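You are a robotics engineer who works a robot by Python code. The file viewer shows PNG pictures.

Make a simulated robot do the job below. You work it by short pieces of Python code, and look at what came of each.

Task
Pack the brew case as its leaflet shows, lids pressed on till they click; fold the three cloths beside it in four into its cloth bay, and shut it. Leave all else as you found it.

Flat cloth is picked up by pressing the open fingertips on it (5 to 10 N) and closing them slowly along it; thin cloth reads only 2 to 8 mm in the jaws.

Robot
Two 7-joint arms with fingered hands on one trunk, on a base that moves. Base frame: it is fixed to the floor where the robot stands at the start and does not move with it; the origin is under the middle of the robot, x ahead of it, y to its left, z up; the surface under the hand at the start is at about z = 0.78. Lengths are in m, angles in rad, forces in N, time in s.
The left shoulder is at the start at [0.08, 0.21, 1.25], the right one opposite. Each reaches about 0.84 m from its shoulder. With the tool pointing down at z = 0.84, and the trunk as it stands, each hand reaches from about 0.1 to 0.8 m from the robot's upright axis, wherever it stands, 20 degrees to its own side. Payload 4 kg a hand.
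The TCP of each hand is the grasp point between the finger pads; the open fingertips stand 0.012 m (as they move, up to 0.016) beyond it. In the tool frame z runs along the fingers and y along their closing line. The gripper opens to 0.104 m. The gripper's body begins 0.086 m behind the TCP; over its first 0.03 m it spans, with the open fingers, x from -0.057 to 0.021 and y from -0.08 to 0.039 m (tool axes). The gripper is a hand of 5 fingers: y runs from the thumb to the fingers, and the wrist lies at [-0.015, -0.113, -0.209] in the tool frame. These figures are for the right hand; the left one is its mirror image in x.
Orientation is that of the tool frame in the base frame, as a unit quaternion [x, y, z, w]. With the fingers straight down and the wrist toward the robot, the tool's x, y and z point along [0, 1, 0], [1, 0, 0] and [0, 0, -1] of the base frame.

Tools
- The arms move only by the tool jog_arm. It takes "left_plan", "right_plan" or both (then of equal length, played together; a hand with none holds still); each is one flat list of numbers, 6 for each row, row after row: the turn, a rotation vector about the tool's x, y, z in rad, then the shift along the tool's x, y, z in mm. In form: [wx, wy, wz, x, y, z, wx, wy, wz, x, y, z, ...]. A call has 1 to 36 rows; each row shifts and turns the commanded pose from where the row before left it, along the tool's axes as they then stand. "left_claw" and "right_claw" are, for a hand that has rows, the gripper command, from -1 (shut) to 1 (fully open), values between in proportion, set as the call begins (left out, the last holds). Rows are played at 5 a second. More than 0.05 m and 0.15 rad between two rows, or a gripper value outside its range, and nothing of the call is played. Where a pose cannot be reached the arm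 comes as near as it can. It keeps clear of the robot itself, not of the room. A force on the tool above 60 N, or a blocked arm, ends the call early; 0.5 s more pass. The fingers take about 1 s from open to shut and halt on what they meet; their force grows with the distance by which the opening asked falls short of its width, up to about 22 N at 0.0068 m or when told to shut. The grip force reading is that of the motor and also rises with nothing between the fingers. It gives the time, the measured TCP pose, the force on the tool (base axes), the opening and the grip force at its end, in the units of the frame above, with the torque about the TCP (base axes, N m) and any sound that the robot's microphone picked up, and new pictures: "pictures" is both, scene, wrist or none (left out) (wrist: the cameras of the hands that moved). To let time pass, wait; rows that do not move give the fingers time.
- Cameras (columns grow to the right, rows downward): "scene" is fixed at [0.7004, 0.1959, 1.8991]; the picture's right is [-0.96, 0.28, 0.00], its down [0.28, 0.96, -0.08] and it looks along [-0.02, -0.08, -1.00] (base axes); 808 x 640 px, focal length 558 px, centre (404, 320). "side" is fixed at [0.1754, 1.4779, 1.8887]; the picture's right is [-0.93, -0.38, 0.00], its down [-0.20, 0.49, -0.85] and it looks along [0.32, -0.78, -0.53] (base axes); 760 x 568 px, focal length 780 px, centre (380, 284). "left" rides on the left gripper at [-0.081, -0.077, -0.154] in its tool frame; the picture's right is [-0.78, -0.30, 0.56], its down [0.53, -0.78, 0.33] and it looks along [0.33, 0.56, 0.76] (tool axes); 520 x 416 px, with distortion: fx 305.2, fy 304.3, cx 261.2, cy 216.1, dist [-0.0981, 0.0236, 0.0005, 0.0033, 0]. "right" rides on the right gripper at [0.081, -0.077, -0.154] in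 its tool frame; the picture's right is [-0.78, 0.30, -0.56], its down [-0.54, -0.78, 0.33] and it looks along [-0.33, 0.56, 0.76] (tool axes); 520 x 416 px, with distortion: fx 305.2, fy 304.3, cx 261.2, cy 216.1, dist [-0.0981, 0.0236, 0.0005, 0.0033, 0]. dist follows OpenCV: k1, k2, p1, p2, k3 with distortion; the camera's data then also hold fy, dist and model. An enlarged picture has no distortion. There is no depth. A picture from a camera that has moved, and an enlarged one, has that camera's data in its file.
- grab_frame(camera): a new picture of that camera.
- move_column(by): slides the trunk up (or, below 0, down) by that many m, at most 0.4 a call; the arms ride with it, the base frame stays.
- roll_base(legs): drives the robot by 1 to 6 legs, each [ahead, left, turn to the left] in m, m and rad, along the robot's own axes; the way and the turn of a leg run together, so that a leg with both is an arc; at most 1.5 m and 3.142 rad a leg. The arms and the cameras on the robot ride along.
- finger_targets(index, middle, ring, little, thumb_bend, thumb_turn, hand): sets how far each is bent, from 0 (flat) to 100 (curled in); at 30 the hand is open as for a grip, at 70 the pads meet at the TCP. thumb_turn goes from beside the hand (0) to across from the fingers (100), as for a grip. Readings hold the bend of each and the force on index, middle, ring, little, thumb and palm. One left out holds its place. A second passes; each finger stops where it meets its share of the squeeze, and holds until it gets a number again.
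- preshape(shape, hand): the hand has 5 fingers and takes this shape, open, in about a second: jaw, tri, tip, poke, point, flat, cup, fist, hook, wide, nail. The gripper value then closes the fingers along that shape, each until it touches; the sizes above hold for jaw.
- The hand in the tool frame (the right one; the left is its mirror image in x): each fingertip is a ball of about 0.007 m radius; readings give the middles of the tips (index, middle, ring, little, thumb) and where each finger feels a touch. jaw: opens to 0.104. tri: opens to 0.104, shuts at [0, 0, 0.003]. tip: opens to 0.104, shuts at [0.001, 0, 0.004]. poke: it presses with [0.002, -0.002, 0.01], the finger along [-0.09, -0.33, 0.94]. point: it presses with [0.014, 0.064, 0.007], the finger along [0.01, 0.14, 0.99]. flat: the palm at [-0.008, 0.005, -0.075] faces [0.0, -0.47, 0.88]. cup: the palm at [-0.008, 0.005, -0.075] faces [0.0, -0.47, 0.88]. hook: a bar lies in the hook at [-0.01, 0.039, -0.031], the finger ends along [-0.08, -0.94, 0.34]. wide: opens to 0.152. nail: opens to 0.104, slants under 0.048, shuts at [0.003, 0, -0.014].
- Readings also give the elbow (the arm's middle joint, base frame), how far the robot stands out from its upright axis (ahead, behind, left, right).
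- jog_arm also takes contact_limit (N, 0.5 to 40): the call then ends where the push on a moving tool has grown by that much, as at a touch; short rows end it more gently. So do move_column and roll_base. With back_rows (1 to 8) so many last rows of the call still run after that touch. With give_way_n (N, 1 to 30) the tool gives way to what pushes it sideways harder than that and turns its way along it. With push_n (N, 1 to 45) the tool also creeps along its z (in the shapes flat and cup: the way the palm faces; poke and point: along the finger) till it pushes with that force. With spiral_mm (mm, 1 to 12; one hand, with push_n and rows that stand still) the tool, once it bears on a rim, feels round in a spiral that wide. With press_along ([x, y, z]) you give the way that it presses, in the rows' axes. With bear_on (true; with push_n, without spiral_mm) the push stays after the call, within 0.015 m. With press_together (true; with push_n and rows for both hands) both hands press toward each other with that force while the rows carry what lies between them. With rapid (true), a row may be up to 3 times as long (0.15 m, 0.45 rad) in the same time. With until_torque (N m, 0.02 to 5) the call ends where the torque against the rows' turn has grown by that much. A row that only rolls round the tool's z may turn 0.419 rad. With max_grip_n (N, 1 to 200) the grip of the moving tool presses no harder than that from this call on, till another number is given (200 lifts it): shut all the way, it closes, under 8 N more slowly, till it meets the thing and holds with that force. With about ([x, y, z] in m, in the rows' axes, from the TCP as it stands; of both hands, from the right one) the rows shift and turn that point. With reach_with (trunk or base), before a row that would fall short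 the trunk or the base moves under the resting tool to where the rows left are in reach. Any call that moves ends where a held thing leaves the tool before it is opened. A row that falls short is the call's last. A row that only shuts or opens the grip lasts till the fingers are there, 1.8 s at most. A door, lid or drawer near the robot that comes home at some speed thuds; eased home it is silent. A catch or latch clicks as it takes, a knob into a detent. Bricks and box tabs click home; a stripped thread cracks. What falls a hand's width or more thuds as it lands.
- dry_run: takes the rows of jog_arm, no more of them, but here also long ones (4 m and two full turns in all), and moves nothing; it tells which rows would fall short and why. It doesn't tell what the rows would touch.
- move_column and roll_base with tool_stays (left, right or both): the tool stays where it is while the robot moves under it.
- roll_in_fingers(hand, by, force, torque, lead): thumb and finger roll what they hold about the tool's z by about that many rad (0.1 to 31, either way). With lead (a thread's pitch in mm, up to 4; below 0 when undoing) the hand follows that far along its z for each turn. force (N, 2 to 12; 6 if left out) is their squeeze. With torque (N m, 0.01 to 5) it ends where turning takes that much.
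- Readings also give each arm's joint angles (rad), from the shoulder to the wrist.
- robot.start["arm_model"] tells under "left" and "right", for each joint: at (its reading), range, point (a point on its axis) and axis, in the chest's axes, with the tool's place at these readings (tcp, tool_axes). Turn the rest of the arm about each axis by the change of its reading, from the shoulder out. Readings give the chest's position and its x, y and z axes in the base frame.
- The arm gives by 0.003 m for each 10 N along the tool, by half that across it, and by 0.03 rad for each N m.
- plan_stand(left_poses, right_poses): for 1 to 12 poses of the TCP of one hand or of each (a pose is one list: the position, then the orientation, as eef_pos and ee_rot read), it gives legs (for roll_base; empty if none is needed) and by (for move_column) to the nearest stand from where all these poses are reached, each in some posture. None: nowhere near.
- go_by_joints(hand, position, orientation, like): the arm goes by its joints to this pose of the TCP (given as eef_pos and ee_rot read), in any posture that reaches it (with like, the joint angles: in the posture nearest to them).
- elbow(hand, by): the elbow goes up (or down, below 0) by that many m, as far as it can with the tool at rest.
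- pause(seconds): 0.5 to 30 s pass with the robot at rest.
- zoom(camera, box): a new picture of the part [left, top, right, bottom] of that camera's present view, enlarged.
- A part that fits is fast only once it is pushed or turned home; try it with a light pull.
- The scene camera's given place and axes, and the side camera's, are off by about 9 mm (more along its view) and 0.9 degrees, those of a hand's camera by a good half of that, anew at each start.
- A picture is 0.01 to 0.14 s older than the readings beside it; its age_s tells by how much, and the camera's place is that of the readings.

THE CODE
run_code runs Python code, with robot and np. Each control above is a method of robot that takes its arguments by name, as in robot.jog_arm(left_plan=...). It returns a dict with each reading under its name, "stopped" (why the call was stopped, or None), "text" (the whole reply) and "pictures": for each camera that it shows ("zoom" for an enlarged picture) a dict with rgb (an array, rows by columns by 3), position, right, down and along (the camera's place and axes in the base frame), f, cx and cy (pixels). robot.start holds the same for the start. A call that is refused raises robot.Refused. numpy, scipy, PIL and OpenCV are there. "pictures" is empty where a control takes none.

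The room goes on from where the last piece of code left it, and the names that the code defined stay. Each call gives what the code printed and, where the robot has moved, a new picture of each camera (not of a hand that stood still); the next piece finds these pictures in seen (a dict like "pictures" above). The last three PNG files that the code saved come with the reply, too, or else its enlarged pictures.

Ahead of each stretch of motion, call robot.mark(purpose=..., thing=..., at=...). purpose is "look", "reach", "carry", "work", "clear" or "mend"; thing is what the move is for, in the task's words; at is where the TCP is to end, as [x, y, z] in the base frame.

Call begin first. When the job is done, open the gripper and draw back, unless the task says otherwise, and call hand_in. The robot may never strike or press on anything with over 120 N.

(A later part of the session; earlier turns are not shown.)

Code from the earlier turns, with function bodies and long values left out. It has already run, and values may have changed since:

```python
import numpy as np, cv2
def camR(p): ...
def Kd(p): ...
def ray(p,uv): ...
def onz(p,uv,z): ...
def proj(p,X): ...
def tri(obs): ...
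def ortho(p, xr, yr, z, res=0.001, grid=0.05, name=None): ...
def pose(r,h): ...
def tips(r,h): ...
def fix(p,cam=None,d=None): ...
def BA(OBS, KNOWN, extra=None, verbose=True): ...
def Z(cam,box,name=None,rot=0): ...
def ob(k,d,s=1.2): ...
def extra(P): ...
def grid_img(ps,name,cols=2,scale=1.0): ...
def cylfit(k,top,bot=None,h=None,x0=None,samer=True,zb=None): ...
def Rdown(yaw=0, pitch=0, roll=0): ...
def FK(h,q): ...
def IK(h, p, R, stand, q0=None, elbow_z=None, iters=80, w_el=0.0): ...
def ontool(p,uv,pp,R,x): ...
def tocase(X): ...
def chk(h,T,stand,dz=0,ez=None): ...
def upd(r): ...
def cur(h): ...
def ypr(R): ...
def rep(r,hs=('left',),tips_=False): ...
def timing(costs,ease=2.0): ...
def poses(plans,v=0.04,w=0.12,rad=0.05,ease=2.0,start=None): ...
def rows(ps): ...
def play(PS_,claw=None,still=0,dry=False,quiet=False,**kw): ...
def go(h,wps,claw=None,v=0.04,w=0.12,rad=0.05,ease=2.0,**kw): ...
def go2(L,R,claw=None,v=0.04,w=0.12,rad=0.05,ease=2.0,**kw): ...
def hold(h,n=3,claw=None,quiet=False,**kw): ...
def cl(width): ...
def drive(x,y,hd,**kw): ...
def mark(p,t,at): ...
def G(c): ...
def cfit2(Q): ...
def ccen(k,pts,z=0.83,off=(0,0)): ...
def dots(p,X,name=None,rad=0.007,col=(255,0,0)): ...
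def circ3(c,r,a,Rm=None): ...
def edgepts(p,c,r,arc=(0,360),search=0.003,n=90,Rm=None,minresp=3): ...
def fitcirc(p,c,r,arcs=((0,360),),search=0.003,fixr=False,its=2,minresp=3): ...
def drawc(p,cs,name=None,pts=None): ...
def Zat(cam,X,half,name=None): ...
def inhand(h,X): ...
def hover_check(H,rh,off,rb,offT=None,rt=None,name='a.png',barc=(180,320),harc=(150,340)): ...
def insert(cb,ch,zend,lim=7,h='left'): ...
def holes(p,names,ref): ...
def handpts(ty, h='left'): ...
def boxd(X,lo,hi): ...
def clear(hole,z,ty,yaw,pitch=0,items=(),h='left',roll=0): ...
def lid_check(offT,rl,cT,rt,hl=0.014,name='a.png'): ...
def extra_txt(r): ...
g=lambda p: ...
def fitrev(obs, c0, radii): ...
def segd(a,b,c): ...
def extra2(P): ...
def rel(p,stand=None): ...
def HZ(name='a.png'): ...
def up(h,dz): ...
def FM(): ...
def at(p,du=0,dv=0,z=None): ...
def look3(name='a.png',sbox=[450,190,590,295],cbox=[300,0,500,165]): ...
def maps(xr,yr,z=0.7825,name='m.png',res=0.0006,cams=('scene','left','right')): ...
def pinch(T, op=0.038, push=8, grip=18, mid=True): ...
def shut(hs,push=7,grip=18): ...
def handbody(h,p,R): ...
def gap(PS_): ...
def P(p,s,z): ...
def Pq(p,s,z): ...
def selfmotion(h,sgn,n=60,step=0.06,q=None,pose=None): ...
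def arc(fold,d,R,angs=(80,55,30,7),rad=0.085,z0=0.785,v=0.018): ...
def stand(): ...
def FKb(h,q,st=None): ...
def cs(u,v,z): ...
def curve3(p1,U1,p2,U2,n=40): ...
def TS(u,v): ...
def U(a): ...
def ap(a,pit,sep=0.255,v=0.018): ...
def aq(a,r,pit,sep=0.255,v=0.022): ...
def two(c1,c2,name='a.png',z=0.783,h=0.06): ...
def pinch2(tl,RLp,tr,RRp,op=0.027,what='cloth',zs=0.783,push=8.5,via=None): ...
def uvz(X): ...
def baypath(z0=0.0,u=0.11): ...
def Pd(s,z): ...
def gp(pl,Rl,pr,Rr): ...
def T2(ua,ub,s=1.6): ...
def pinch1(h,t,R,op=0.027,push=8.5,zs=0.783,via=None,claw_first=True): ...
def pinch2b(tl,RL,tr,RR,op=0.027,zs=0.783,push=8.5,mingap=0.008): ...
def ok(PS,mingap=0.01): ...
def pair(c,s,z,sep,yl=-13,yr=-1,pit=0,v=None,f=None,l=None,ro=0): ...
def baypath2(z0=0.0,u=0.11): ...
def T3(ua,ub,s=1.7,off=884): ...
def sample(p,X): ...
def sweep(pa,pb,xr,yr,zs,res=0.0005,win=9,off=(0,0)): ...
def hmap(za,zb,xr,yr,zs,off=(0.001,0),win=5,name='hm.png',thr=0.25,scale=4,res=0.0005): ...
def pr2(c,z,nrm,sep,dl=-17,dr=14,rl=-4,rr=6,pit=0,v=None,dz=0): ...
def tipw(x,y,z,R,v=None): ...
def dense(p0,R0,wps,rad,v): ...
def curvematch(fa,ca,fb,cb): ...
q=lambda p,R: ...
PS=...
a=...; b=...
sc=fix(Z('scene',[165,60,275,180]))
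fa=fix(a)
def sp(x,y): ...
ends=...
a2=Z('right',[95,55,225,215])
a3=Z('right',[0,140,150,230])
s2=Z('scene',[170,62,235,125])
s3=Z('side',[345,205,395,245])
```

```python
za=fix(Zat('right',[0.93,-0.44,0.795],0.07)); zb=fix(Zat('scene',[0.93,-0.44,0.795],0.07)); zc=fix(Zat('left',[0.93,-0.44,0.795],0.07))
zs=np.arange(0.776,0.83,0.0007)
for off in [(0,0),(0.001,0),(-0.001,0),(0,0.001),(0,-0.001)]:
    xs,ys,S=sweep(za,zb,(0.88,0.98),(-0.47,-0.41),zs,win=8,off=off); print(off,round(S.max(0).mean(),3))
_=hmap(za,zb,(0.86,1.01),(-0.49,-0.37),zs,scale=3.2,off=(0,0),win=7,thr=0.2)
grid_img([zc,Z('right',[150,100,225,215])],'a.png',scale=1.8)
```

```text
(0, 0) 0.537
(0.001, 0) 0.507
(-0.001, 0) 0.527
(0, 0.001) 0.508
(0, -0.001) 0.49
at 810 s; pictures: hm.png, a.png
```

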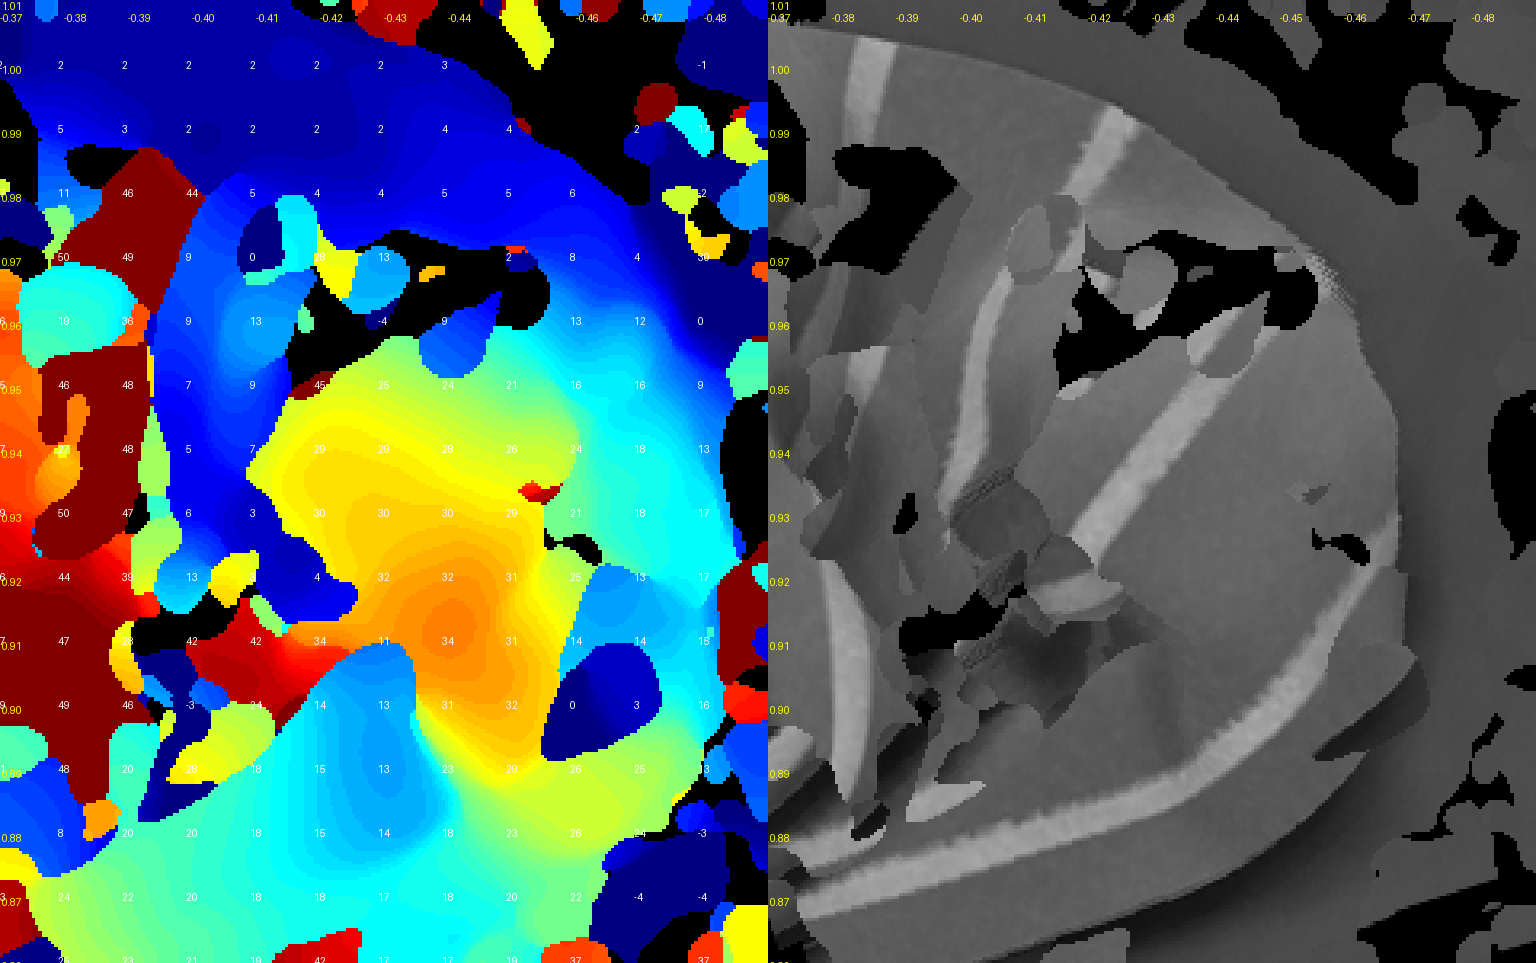

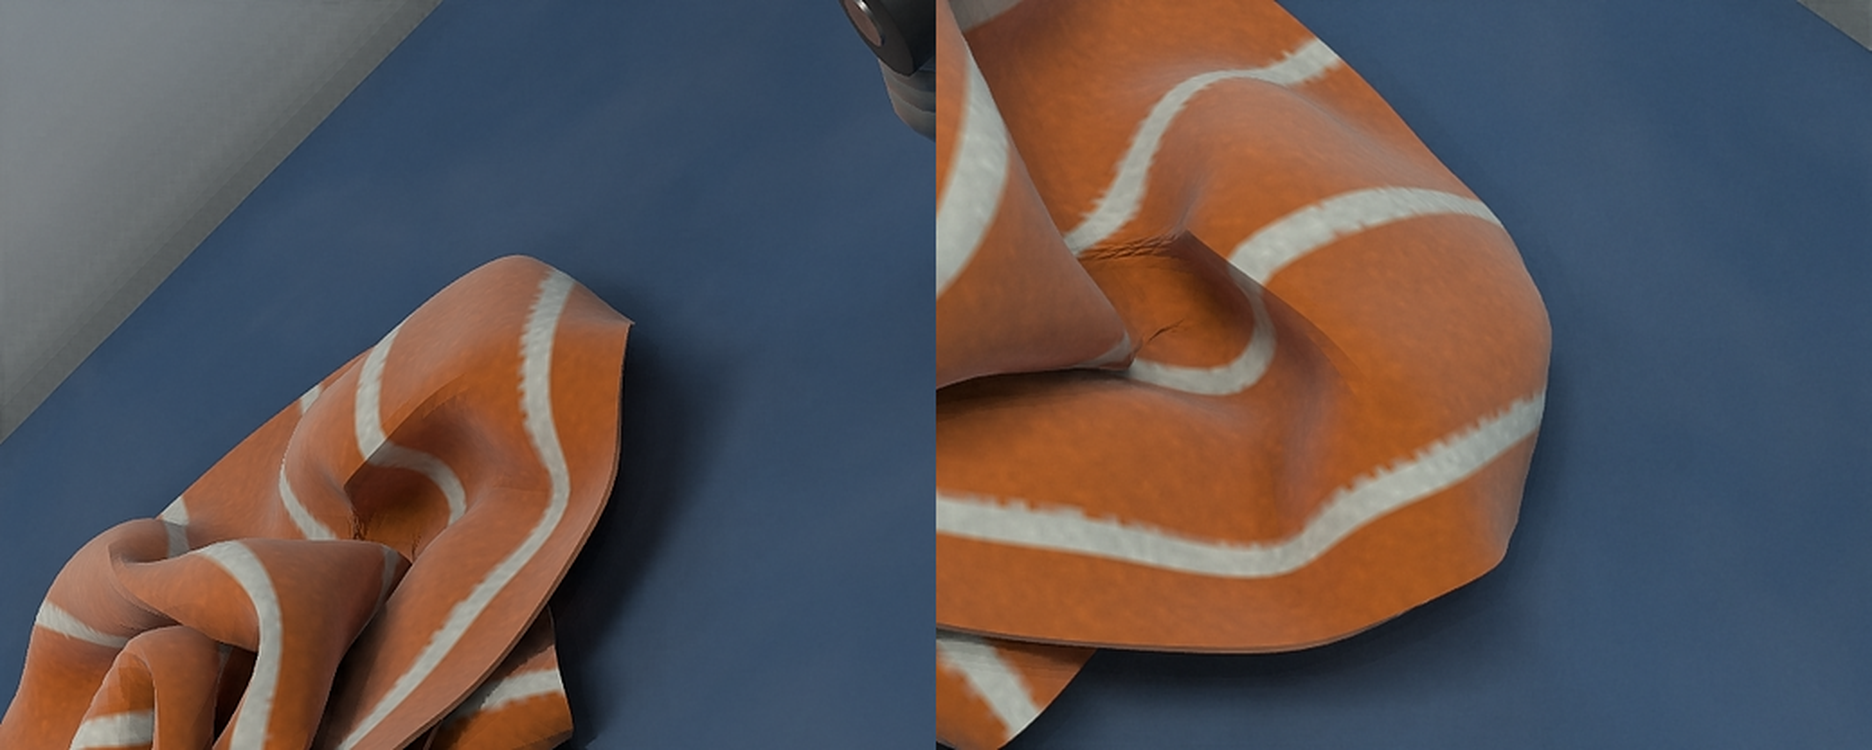

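```python
tg=np.array([0.862,-0.386]); Rg=Rdown(15)
mark('reach','orange cloth',[*tg,0.797])
PS=poses({'right':[([0.85,-0.405,0.865],Rdown(10),0.03),([*tg,0.835],Rg,0.02),([*tg,0.797],Rg,0.012)]},rad=0.02,ease=1.3)
if ok(PS):
    play(PS,claw={'right':cl(0.054)},max_grip_n=200)
    a1=Z('right',[100,120,380,380])
    hold('right',5,claw=-1,max_grip_n=10)
    grid_img([a1,Z('right',[100,120,380,380]),Zat('left',[0.90,-0.39,0.80],0.115)],'a.png',cols=3,scale=1.2)
```

```text
gap 0.072
dry 10 rows: every row is in reach
t=812.8 right [ 0.862  -0.3852  0.7977] ypr [15.1  0.2 -0.1] F [-0.1  1.1  1.6] w 0.0528 g 0.1 ff [0.0, 0.1, 0.0, 0.1, 0.0, 0.0] el [0.557, -0.646, 1.075]
  * left_mean force [-0.66, 0.93, 0.23]
  * right_mean force [1.13, 0.0, 2.86]
t=814.9 right [ 0.8621 -0.3852  0.7987] ypr [15.   0.2 -0.1] F [ 1.3 -1.1  4.1] w 0.0033 g 0.1 ff [0.0, 0.0, 0.1, 0.0, 0.0, 0.0] el [0.557, -0.646, 1.075]
at 815 s; pictures: scene, right, side, a.png
```

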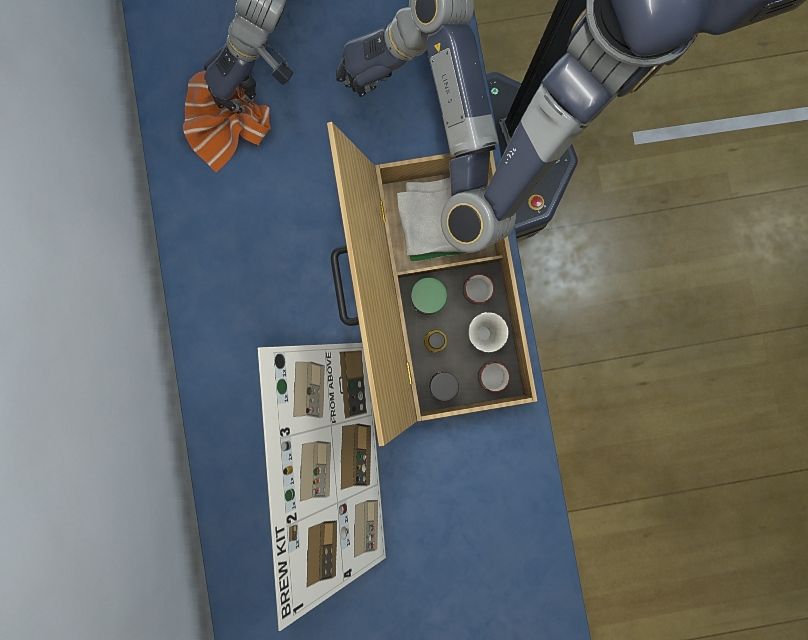

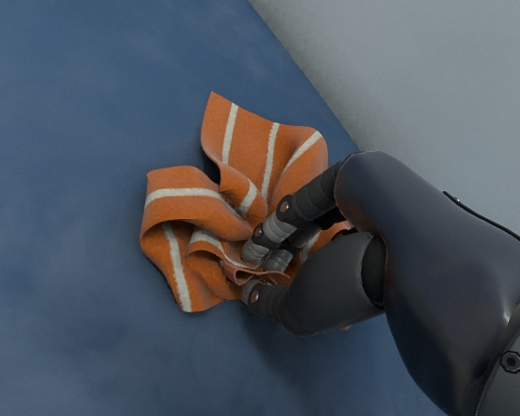

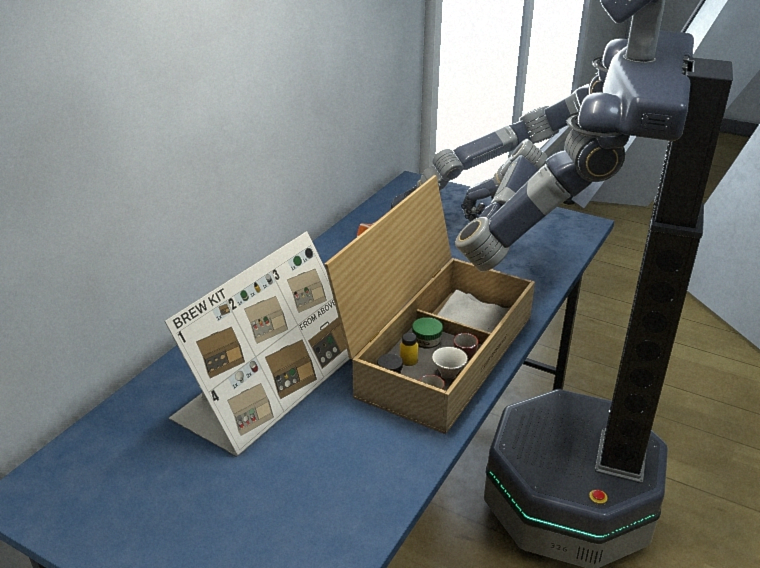

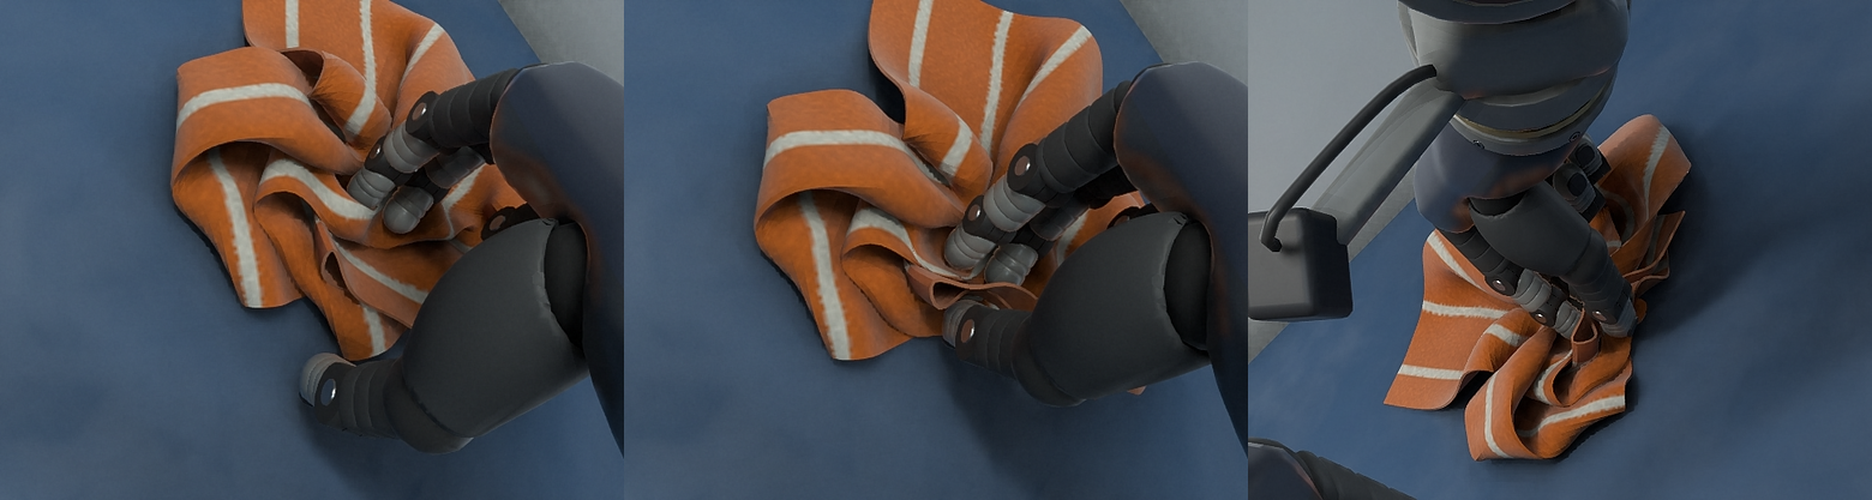

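```python
mark('carry','orange cloth',[0.58,-0.39,0.812])
PS=poses({'right':[([0.86,-0.386,0.803],Rg,0.003),([0.845,-0.386,0.812],Rg,0.01),([0.748,-0.388,0.812],Rg,0.015)],'left':[([0.613,-0.295,0.932],Rdown(-12),0.03),([0.612,-0.288,0.95],Rdown(-16),0.03),([0.605,-0.265,1.0],Rdown(-30),0.03)]},rad=0.01,ease=1.3)
if ok(PS):
    play(PS)
    grid_img([Z('scene',[190,50,340,190]),G('right')],'a.png',scale=1.2)
```

```text
hand gap 0.031, tcp distance 0.266..0.296
dry 12 rows: every row is in reach
t=818.1 right [ 0.7481 -0.3886  0.8108] ypr [15.  -0.5  0.2] F [-0.3 -0.7 -0.9] w 0.0 g 9.7 ff [0.0, 0.1, 0.1, 0.0, 0.1, 0.1] el [0.484, -0.688, 1.046]
t=818.1 left [ 0.6061 -0.2645  1.0001] ypr [-29.7  -0.2   0.1] F [ 0.5  1.  -3.8] w 0.0319 g 0.1 ff [0.0, 0.0, 0.0, 0.0, 0.0, 0.0] el [0.524, 0.079, 1.088]
at 818 s; pictures: scene, right, left, side, a.png
```

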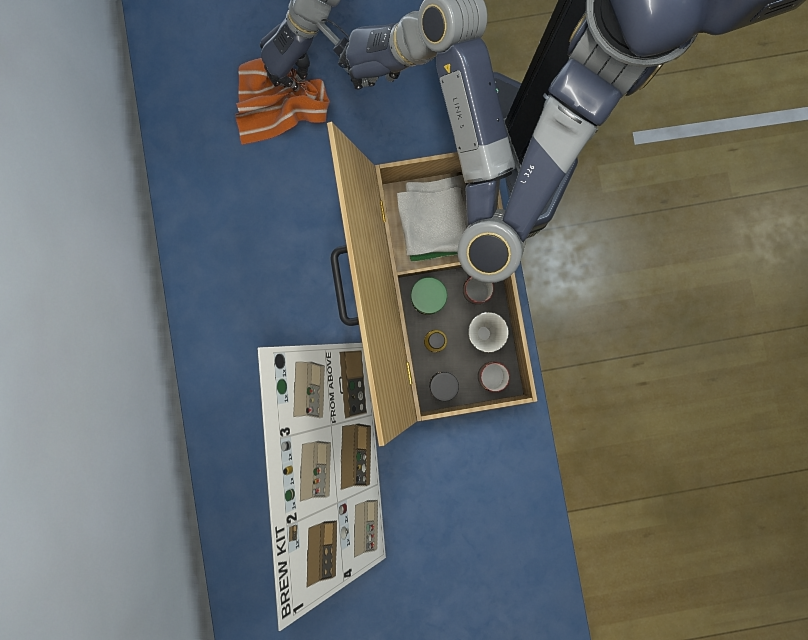

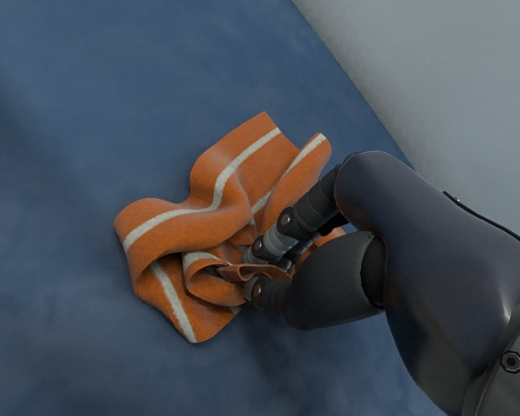

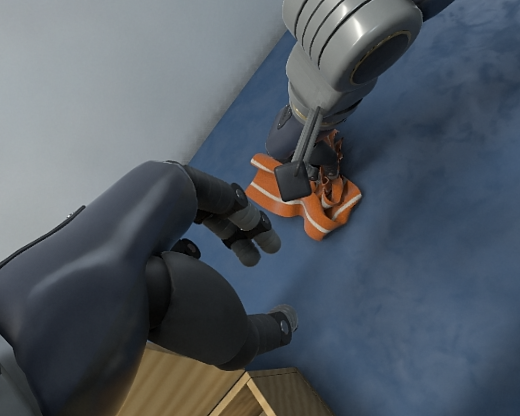

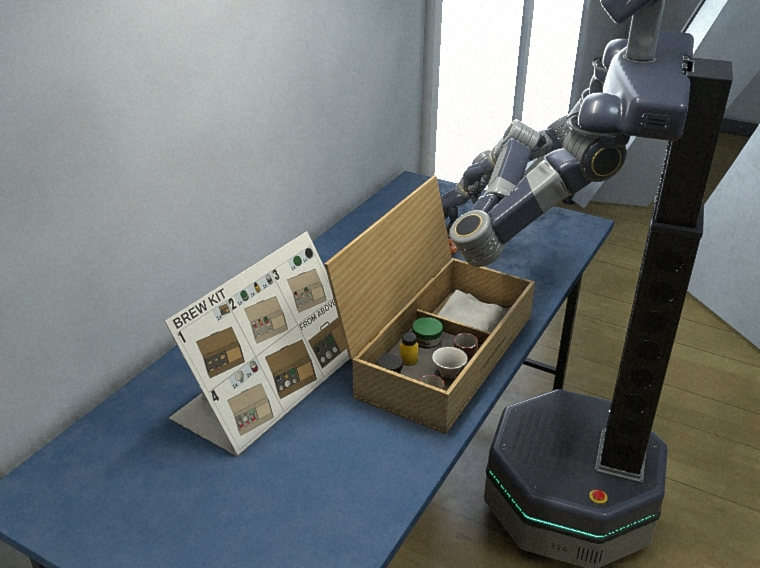

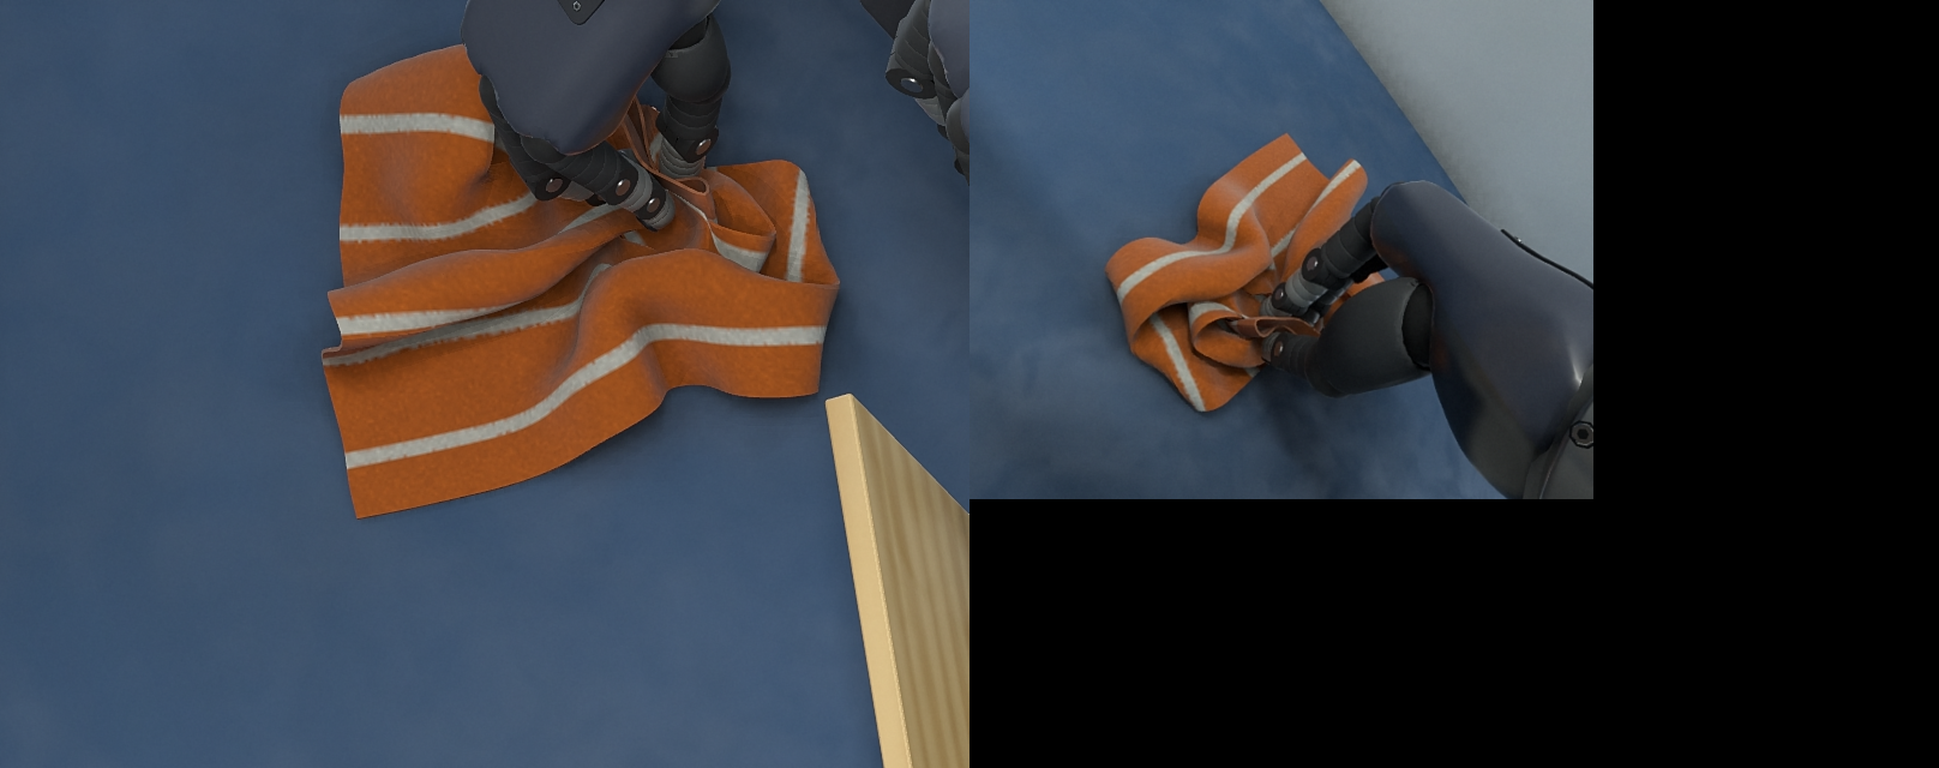

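```python
r=drive(0.10,-0.27,0.03); print(stand()); rep(r,['left','right'])
grid_img([Z('scene',[290,20,440,160]),G('right'),G('left')],'a.png',cols=3,scale=0.8)
```

```text
base [0.0975, -0.2657, 0.026] None
(0.0975, -0.2657, 0.026, 1.25)
t=820.2 left [ 0.4416 -0.2349  1.    ] ypr [-30.8  -0.2   0.1] F [1.8 0.9 1.1] w 0.0319 g 0.0 ff [0.0, 0.0, 0.0, 0.0, 0.1, 0.0] el [0.366, 0.11, 1.088]
t=820.2 right [ 0.5812 -0.3623  0.8104] ypr [13.9 -0.5  0.2] F [-1.1  0.3 -0.5] w 0.0 g 10.0 ff [0.0, 0.1, 0.1, 0.1, 0.1, 0.0] el [0.311, -0.656, 1.046]
at 820 s; pictures: scene, right, left, side, a.png
```

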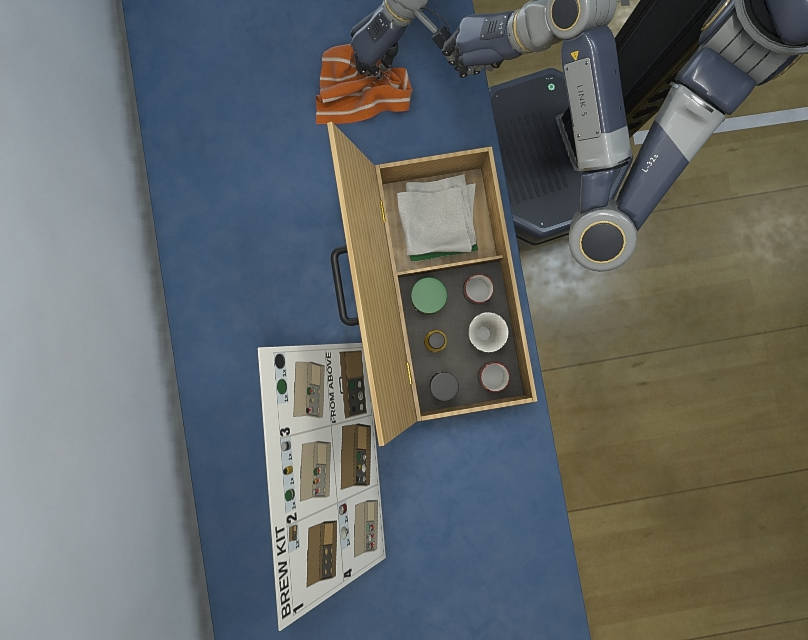

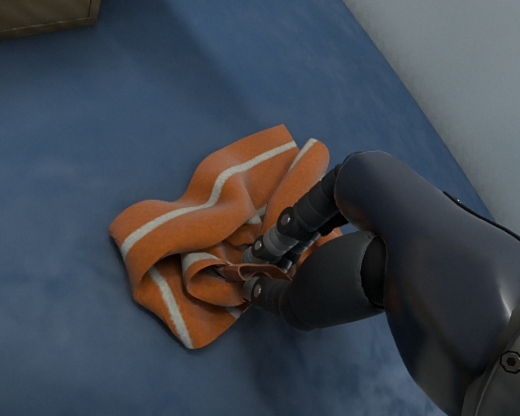

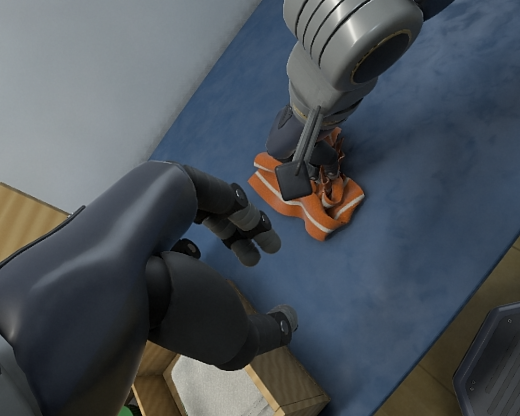

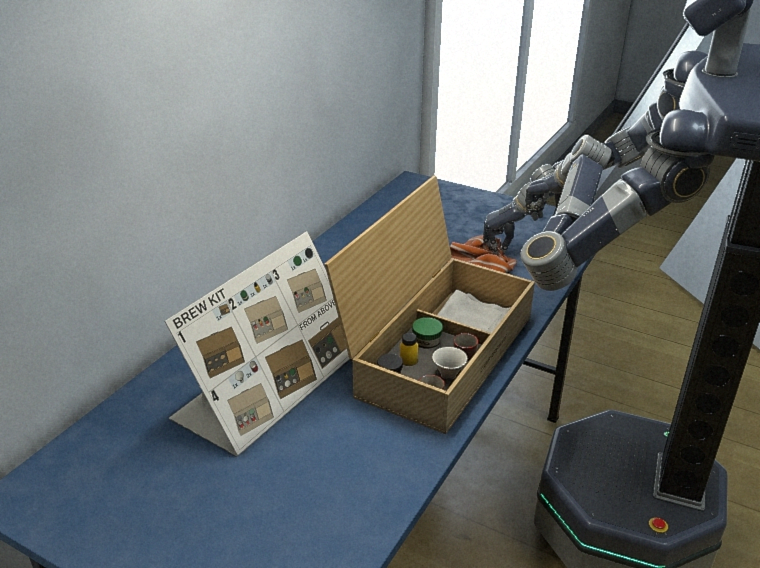

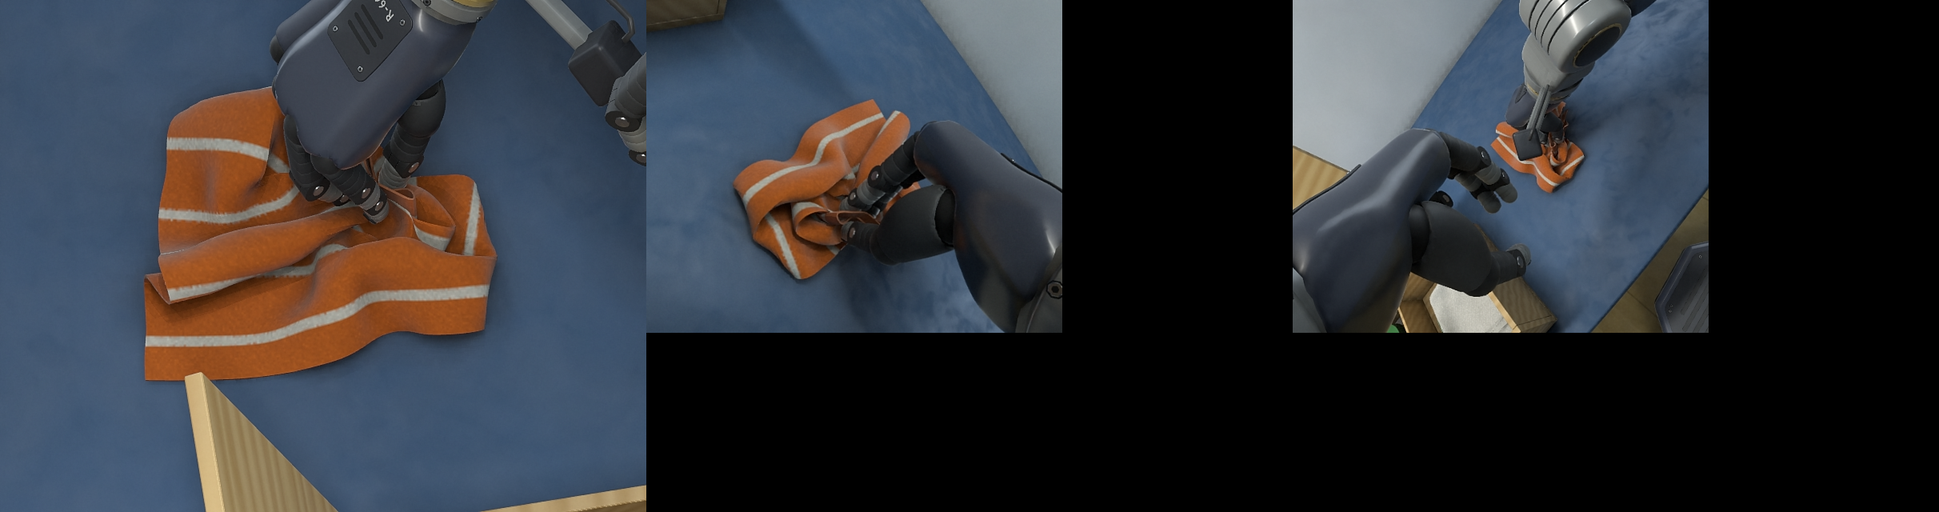

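```python
mark('reach','orange cloth',[0.645,-0.47,0.87])
go('right',[([0.581,-0.3623,0.812],Rdown(14),0.002)],claw=cl(0.04),max_grip_n=200,ease=1,quiet=True,still=1)
PS=poses({'right':[([0.582,-0.364,0.85],Rdown(14),0.015),([0.60,-0.41,0.88],Rdown(5),0.025),([0.635,-0.485,0.868],Rdown(-10),0.025)],'left':[([0.445,-0.235,1.0],Rdown(-30),0.03),([0.47,-0.24,0.99],Rdown(-28),0.03),([0.56,-0.255,0.93],Rdown(-22),0.03)]},rad=0.025,ease=1.3)
if ok(PS):
    play(PS)
    a=Zat('right',[0.66,-0.42,0.795],0.085); b=Zat('left',[0.66,-0.40,0.795],0.1); sc=fix(Z('scene',[305,25,415,135]))
    grid_img([b,a],'a.png',scale=1.85); ortho(sc,(0.53,0.75),(-0.51,-0.27),0.783,0.00022,0.02,'b.png')
```

```text
hand gap 0.020, tcp distance 0.239..0.266
dry 10 rows: every row is in reach
t=823.8 right [ 0.6345 -0.4856  0.8675] ypr [-9.7  0.   0.4] F [-1.3  1.5 -1.4] w 0.0403 g 0.1 ff [0.1, 0.0, 0.0, 0.1, 0.0, 0.1] el [0.295, -0.684, 1.063]
t=823.8 left [ 0.5599 -0.2559  0.9301] ypr [-22.2  -0.2  -0.1] F [-0.6  3.4 -0.4] w 0.0319 g 0.1 ff [0.1, 0.0, 0.0, 0.0, 0.0, 0.0] el [0.377, 0.083, 1.076]
at 824 s; pictures: scene, right, left, side, a.png, b.png
```

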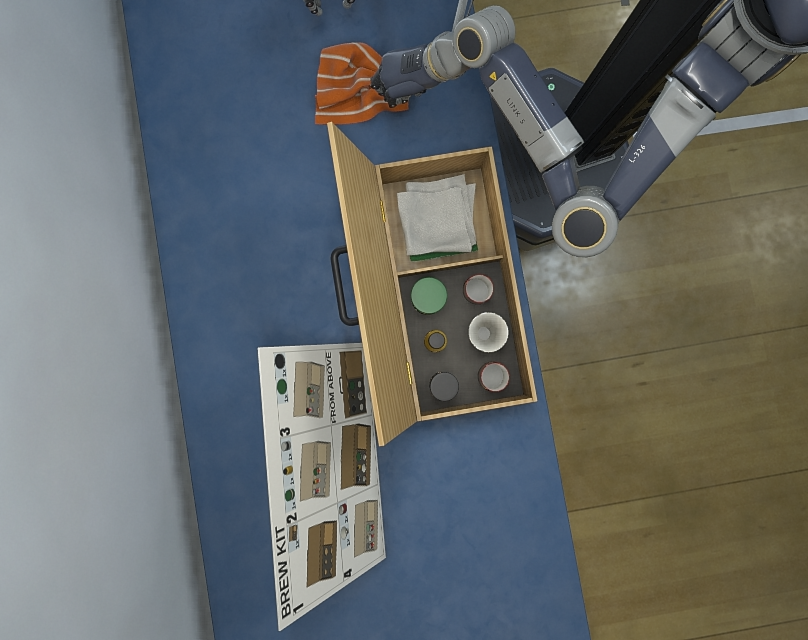

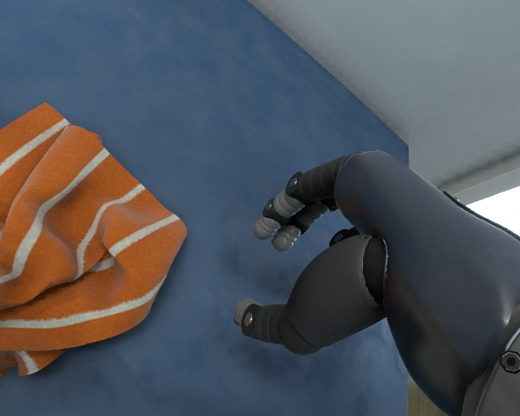

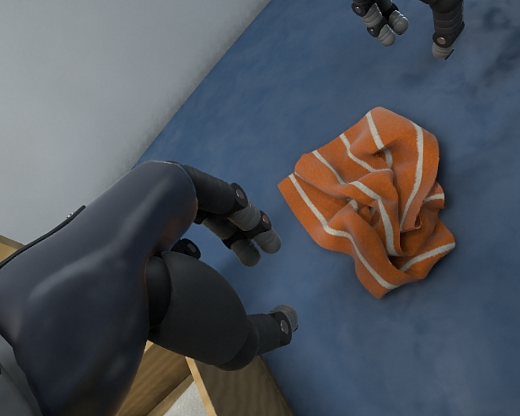

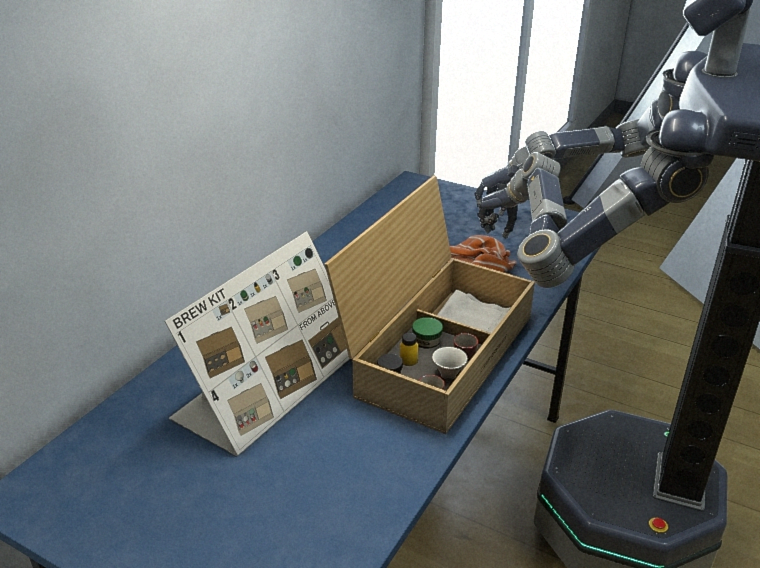

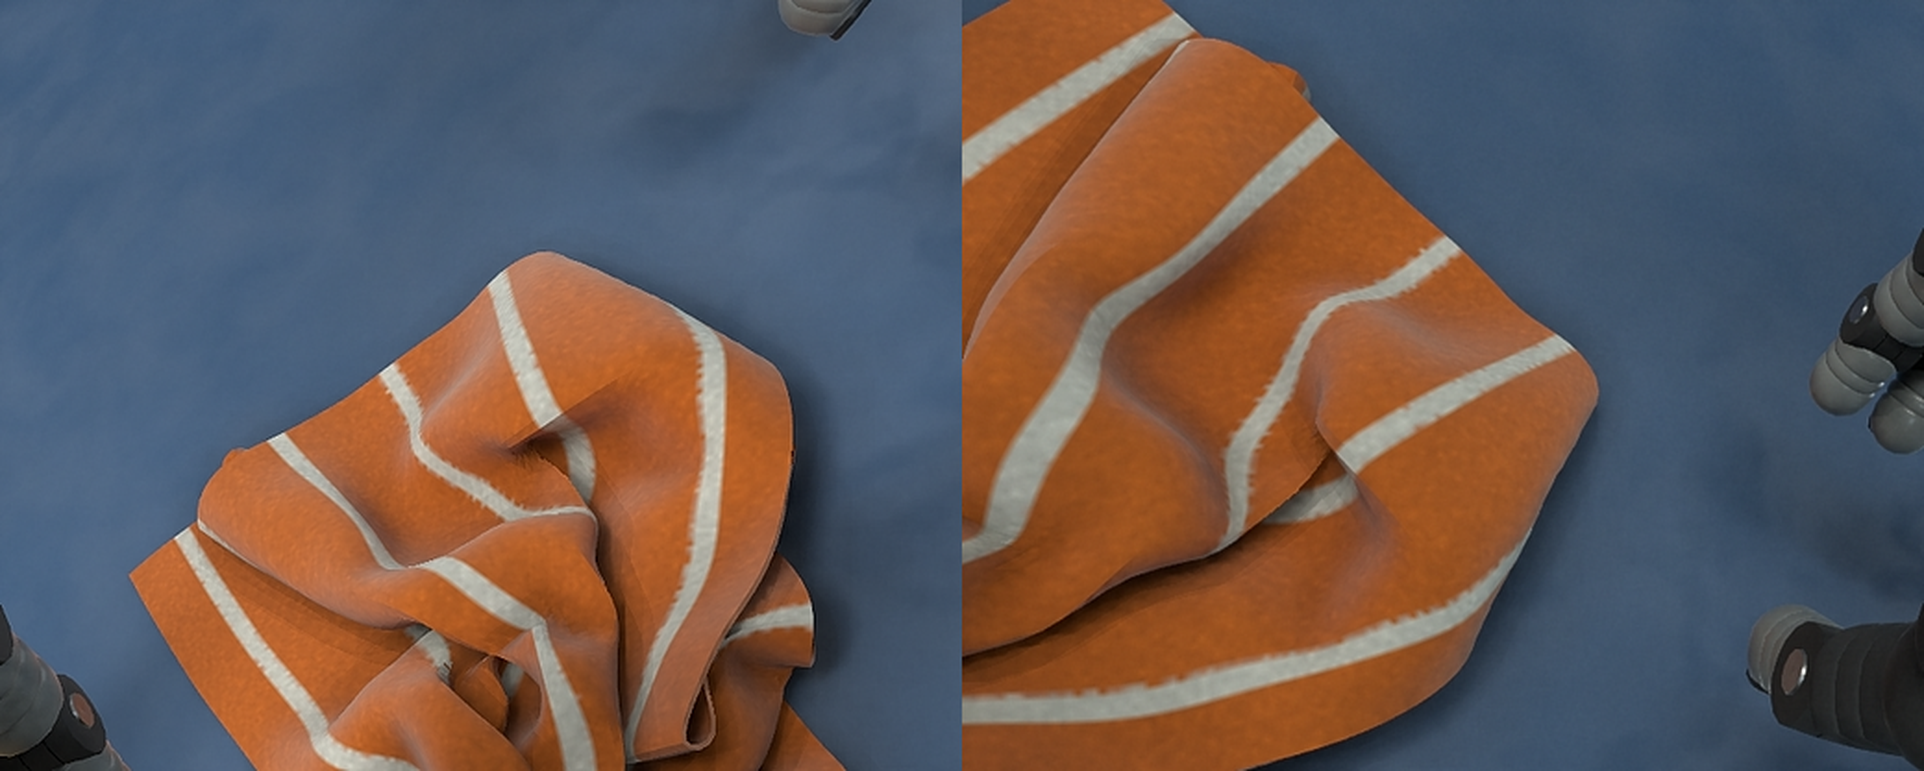

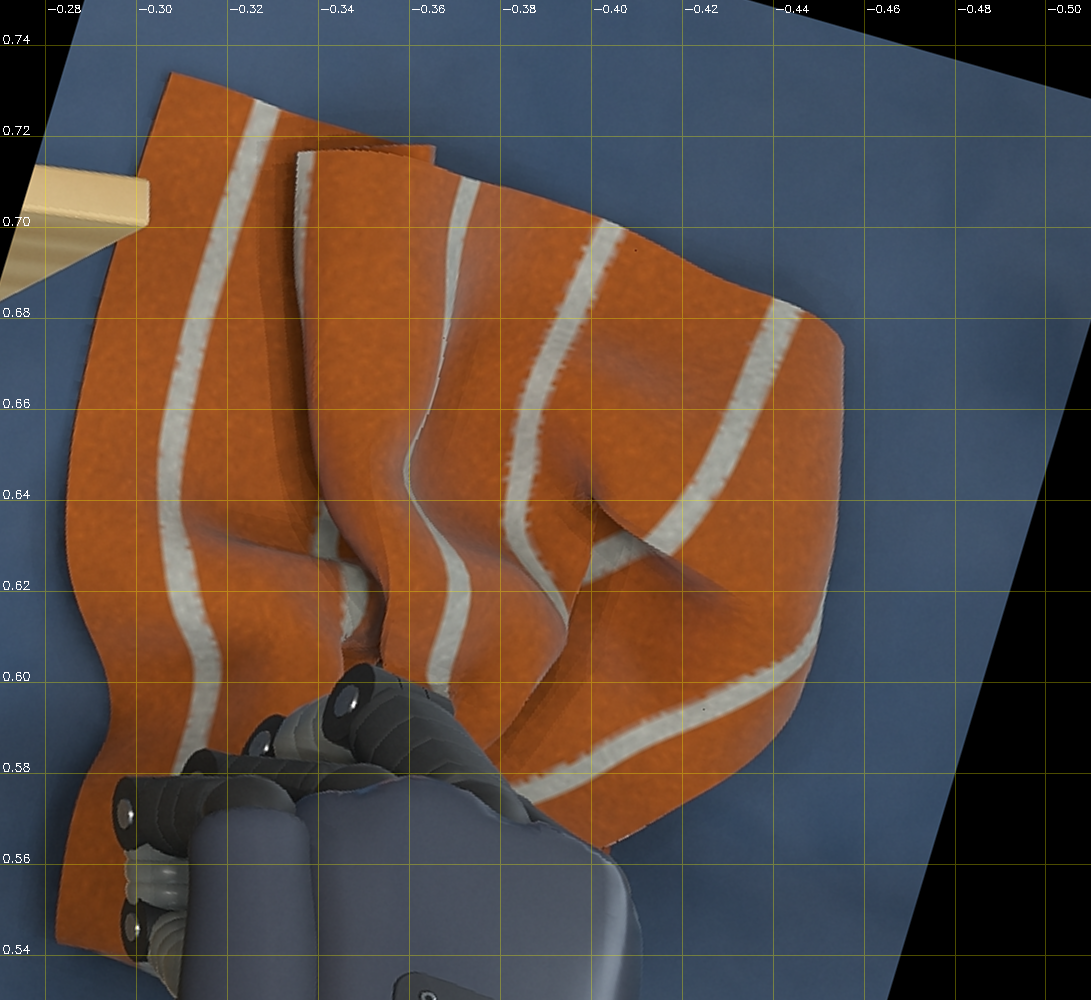

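```python
za=fix(Zat('right',[0.655,-0.42,0.795],0.06)); zb=fix(Zat('left',[0.655,-0.42,0.795],0.06))
_=hmap(za,zb,(0.59,0.72),(-0.47,-0.35),np.arange(0.776,0.835,0.0007),scale=3.6,off=(0.0,0),win=6,thr=0.2)
```

```text
at 824 s; pictures: hm.png
```

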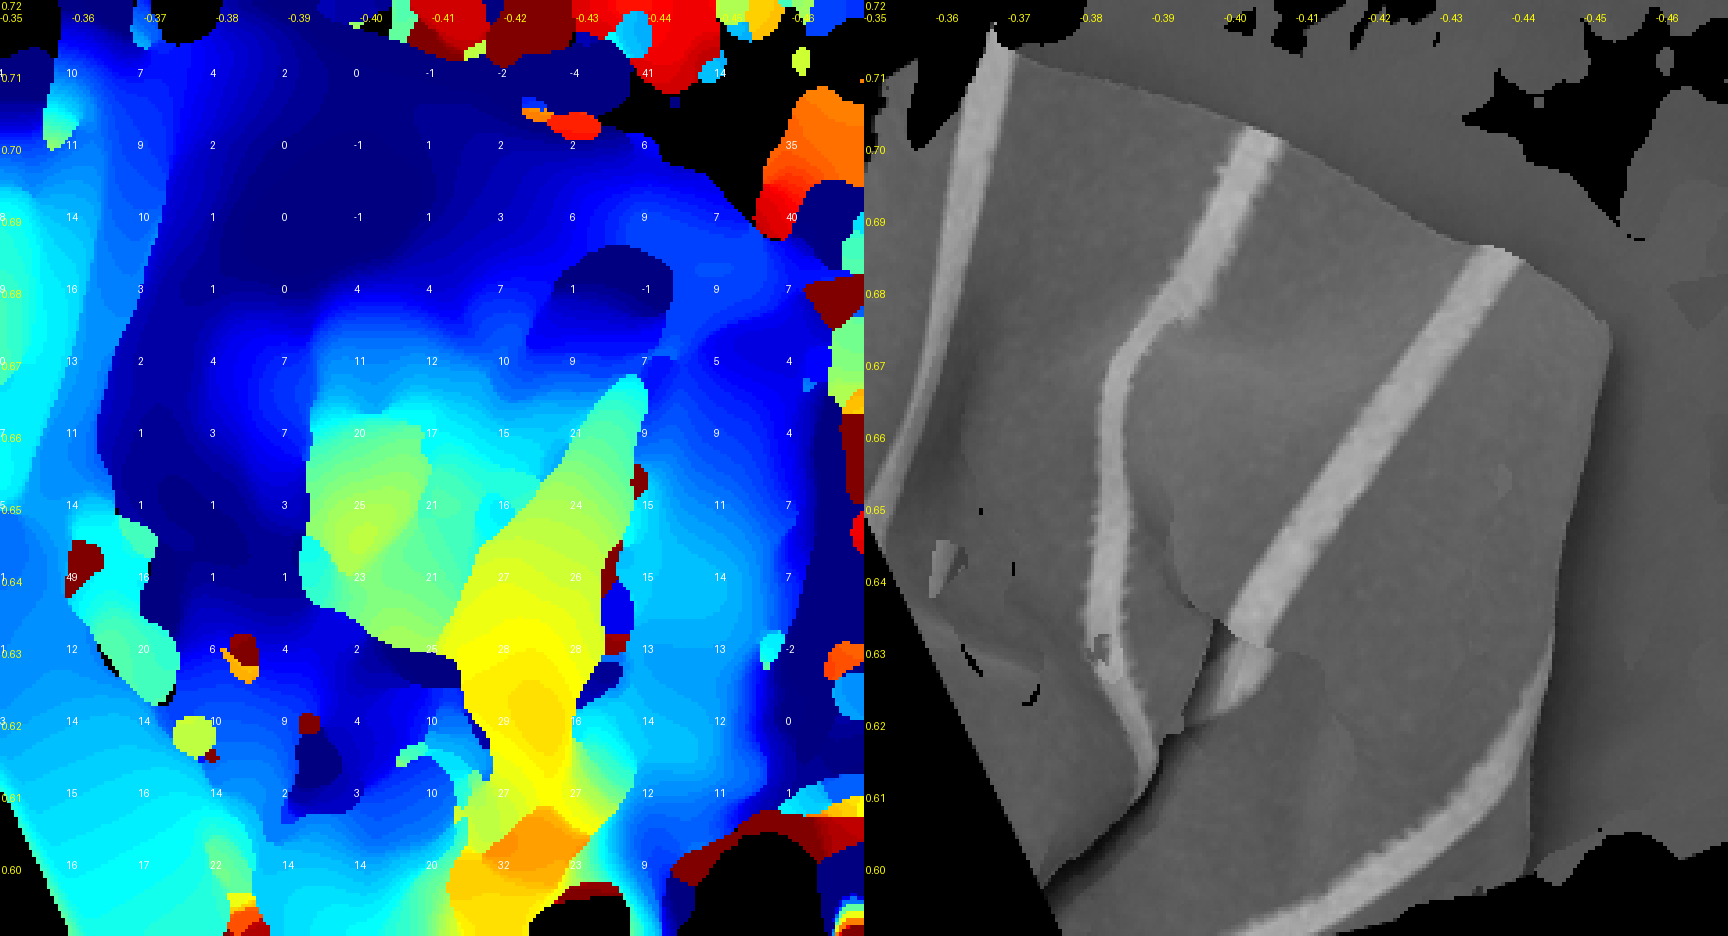

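```python
tr=np.array([0.674,-0.3965]); RR=Rdown(-18)
for pl_ in ([0.56,-0.256,0.93],[0.53,-0.24,0.93],[0.52,-0.235,0.95],[0.50,-0.235,0.95]):
    print(pl_,round(gp(np.array(pl_),Rdown(-25),np.array([*tr,0.792]),RR),3),round(gp(np.array(pl_),Rdown(-25),np.array([*tr,0.83]),RR),3))
PS=poses({'right':[([0.665,-0.42,0.845],Rdown(-15),0.025),([*tr,0.818],RR,0.018),([*tr,0.799],RR,0.012)],'left':[([0.535,-0.245,0.938],Rdown(-24),0.03),([0.525,-0.24,0.94],Rdown(-25),0.03),([0.52,-0.238,0.94],Rdown(-25),0.03)]},rad=0.015,ease=1.3)
print(ok(PS))
```

```text
[0.56, -0.256, 0.93] -0.004 -0.002
[0.53, -0.24, 0.93] 0.028 0.03
[0.52, -0.235, 0.95] 0.045 0.037
[0.5, -0.235, 0.95] 0.055 0.055
hand gap 0.029, tcp distance 0.237..0.262
dry 8 rows: every row is in reach
True
at 824 s; pictures: scene, side
```

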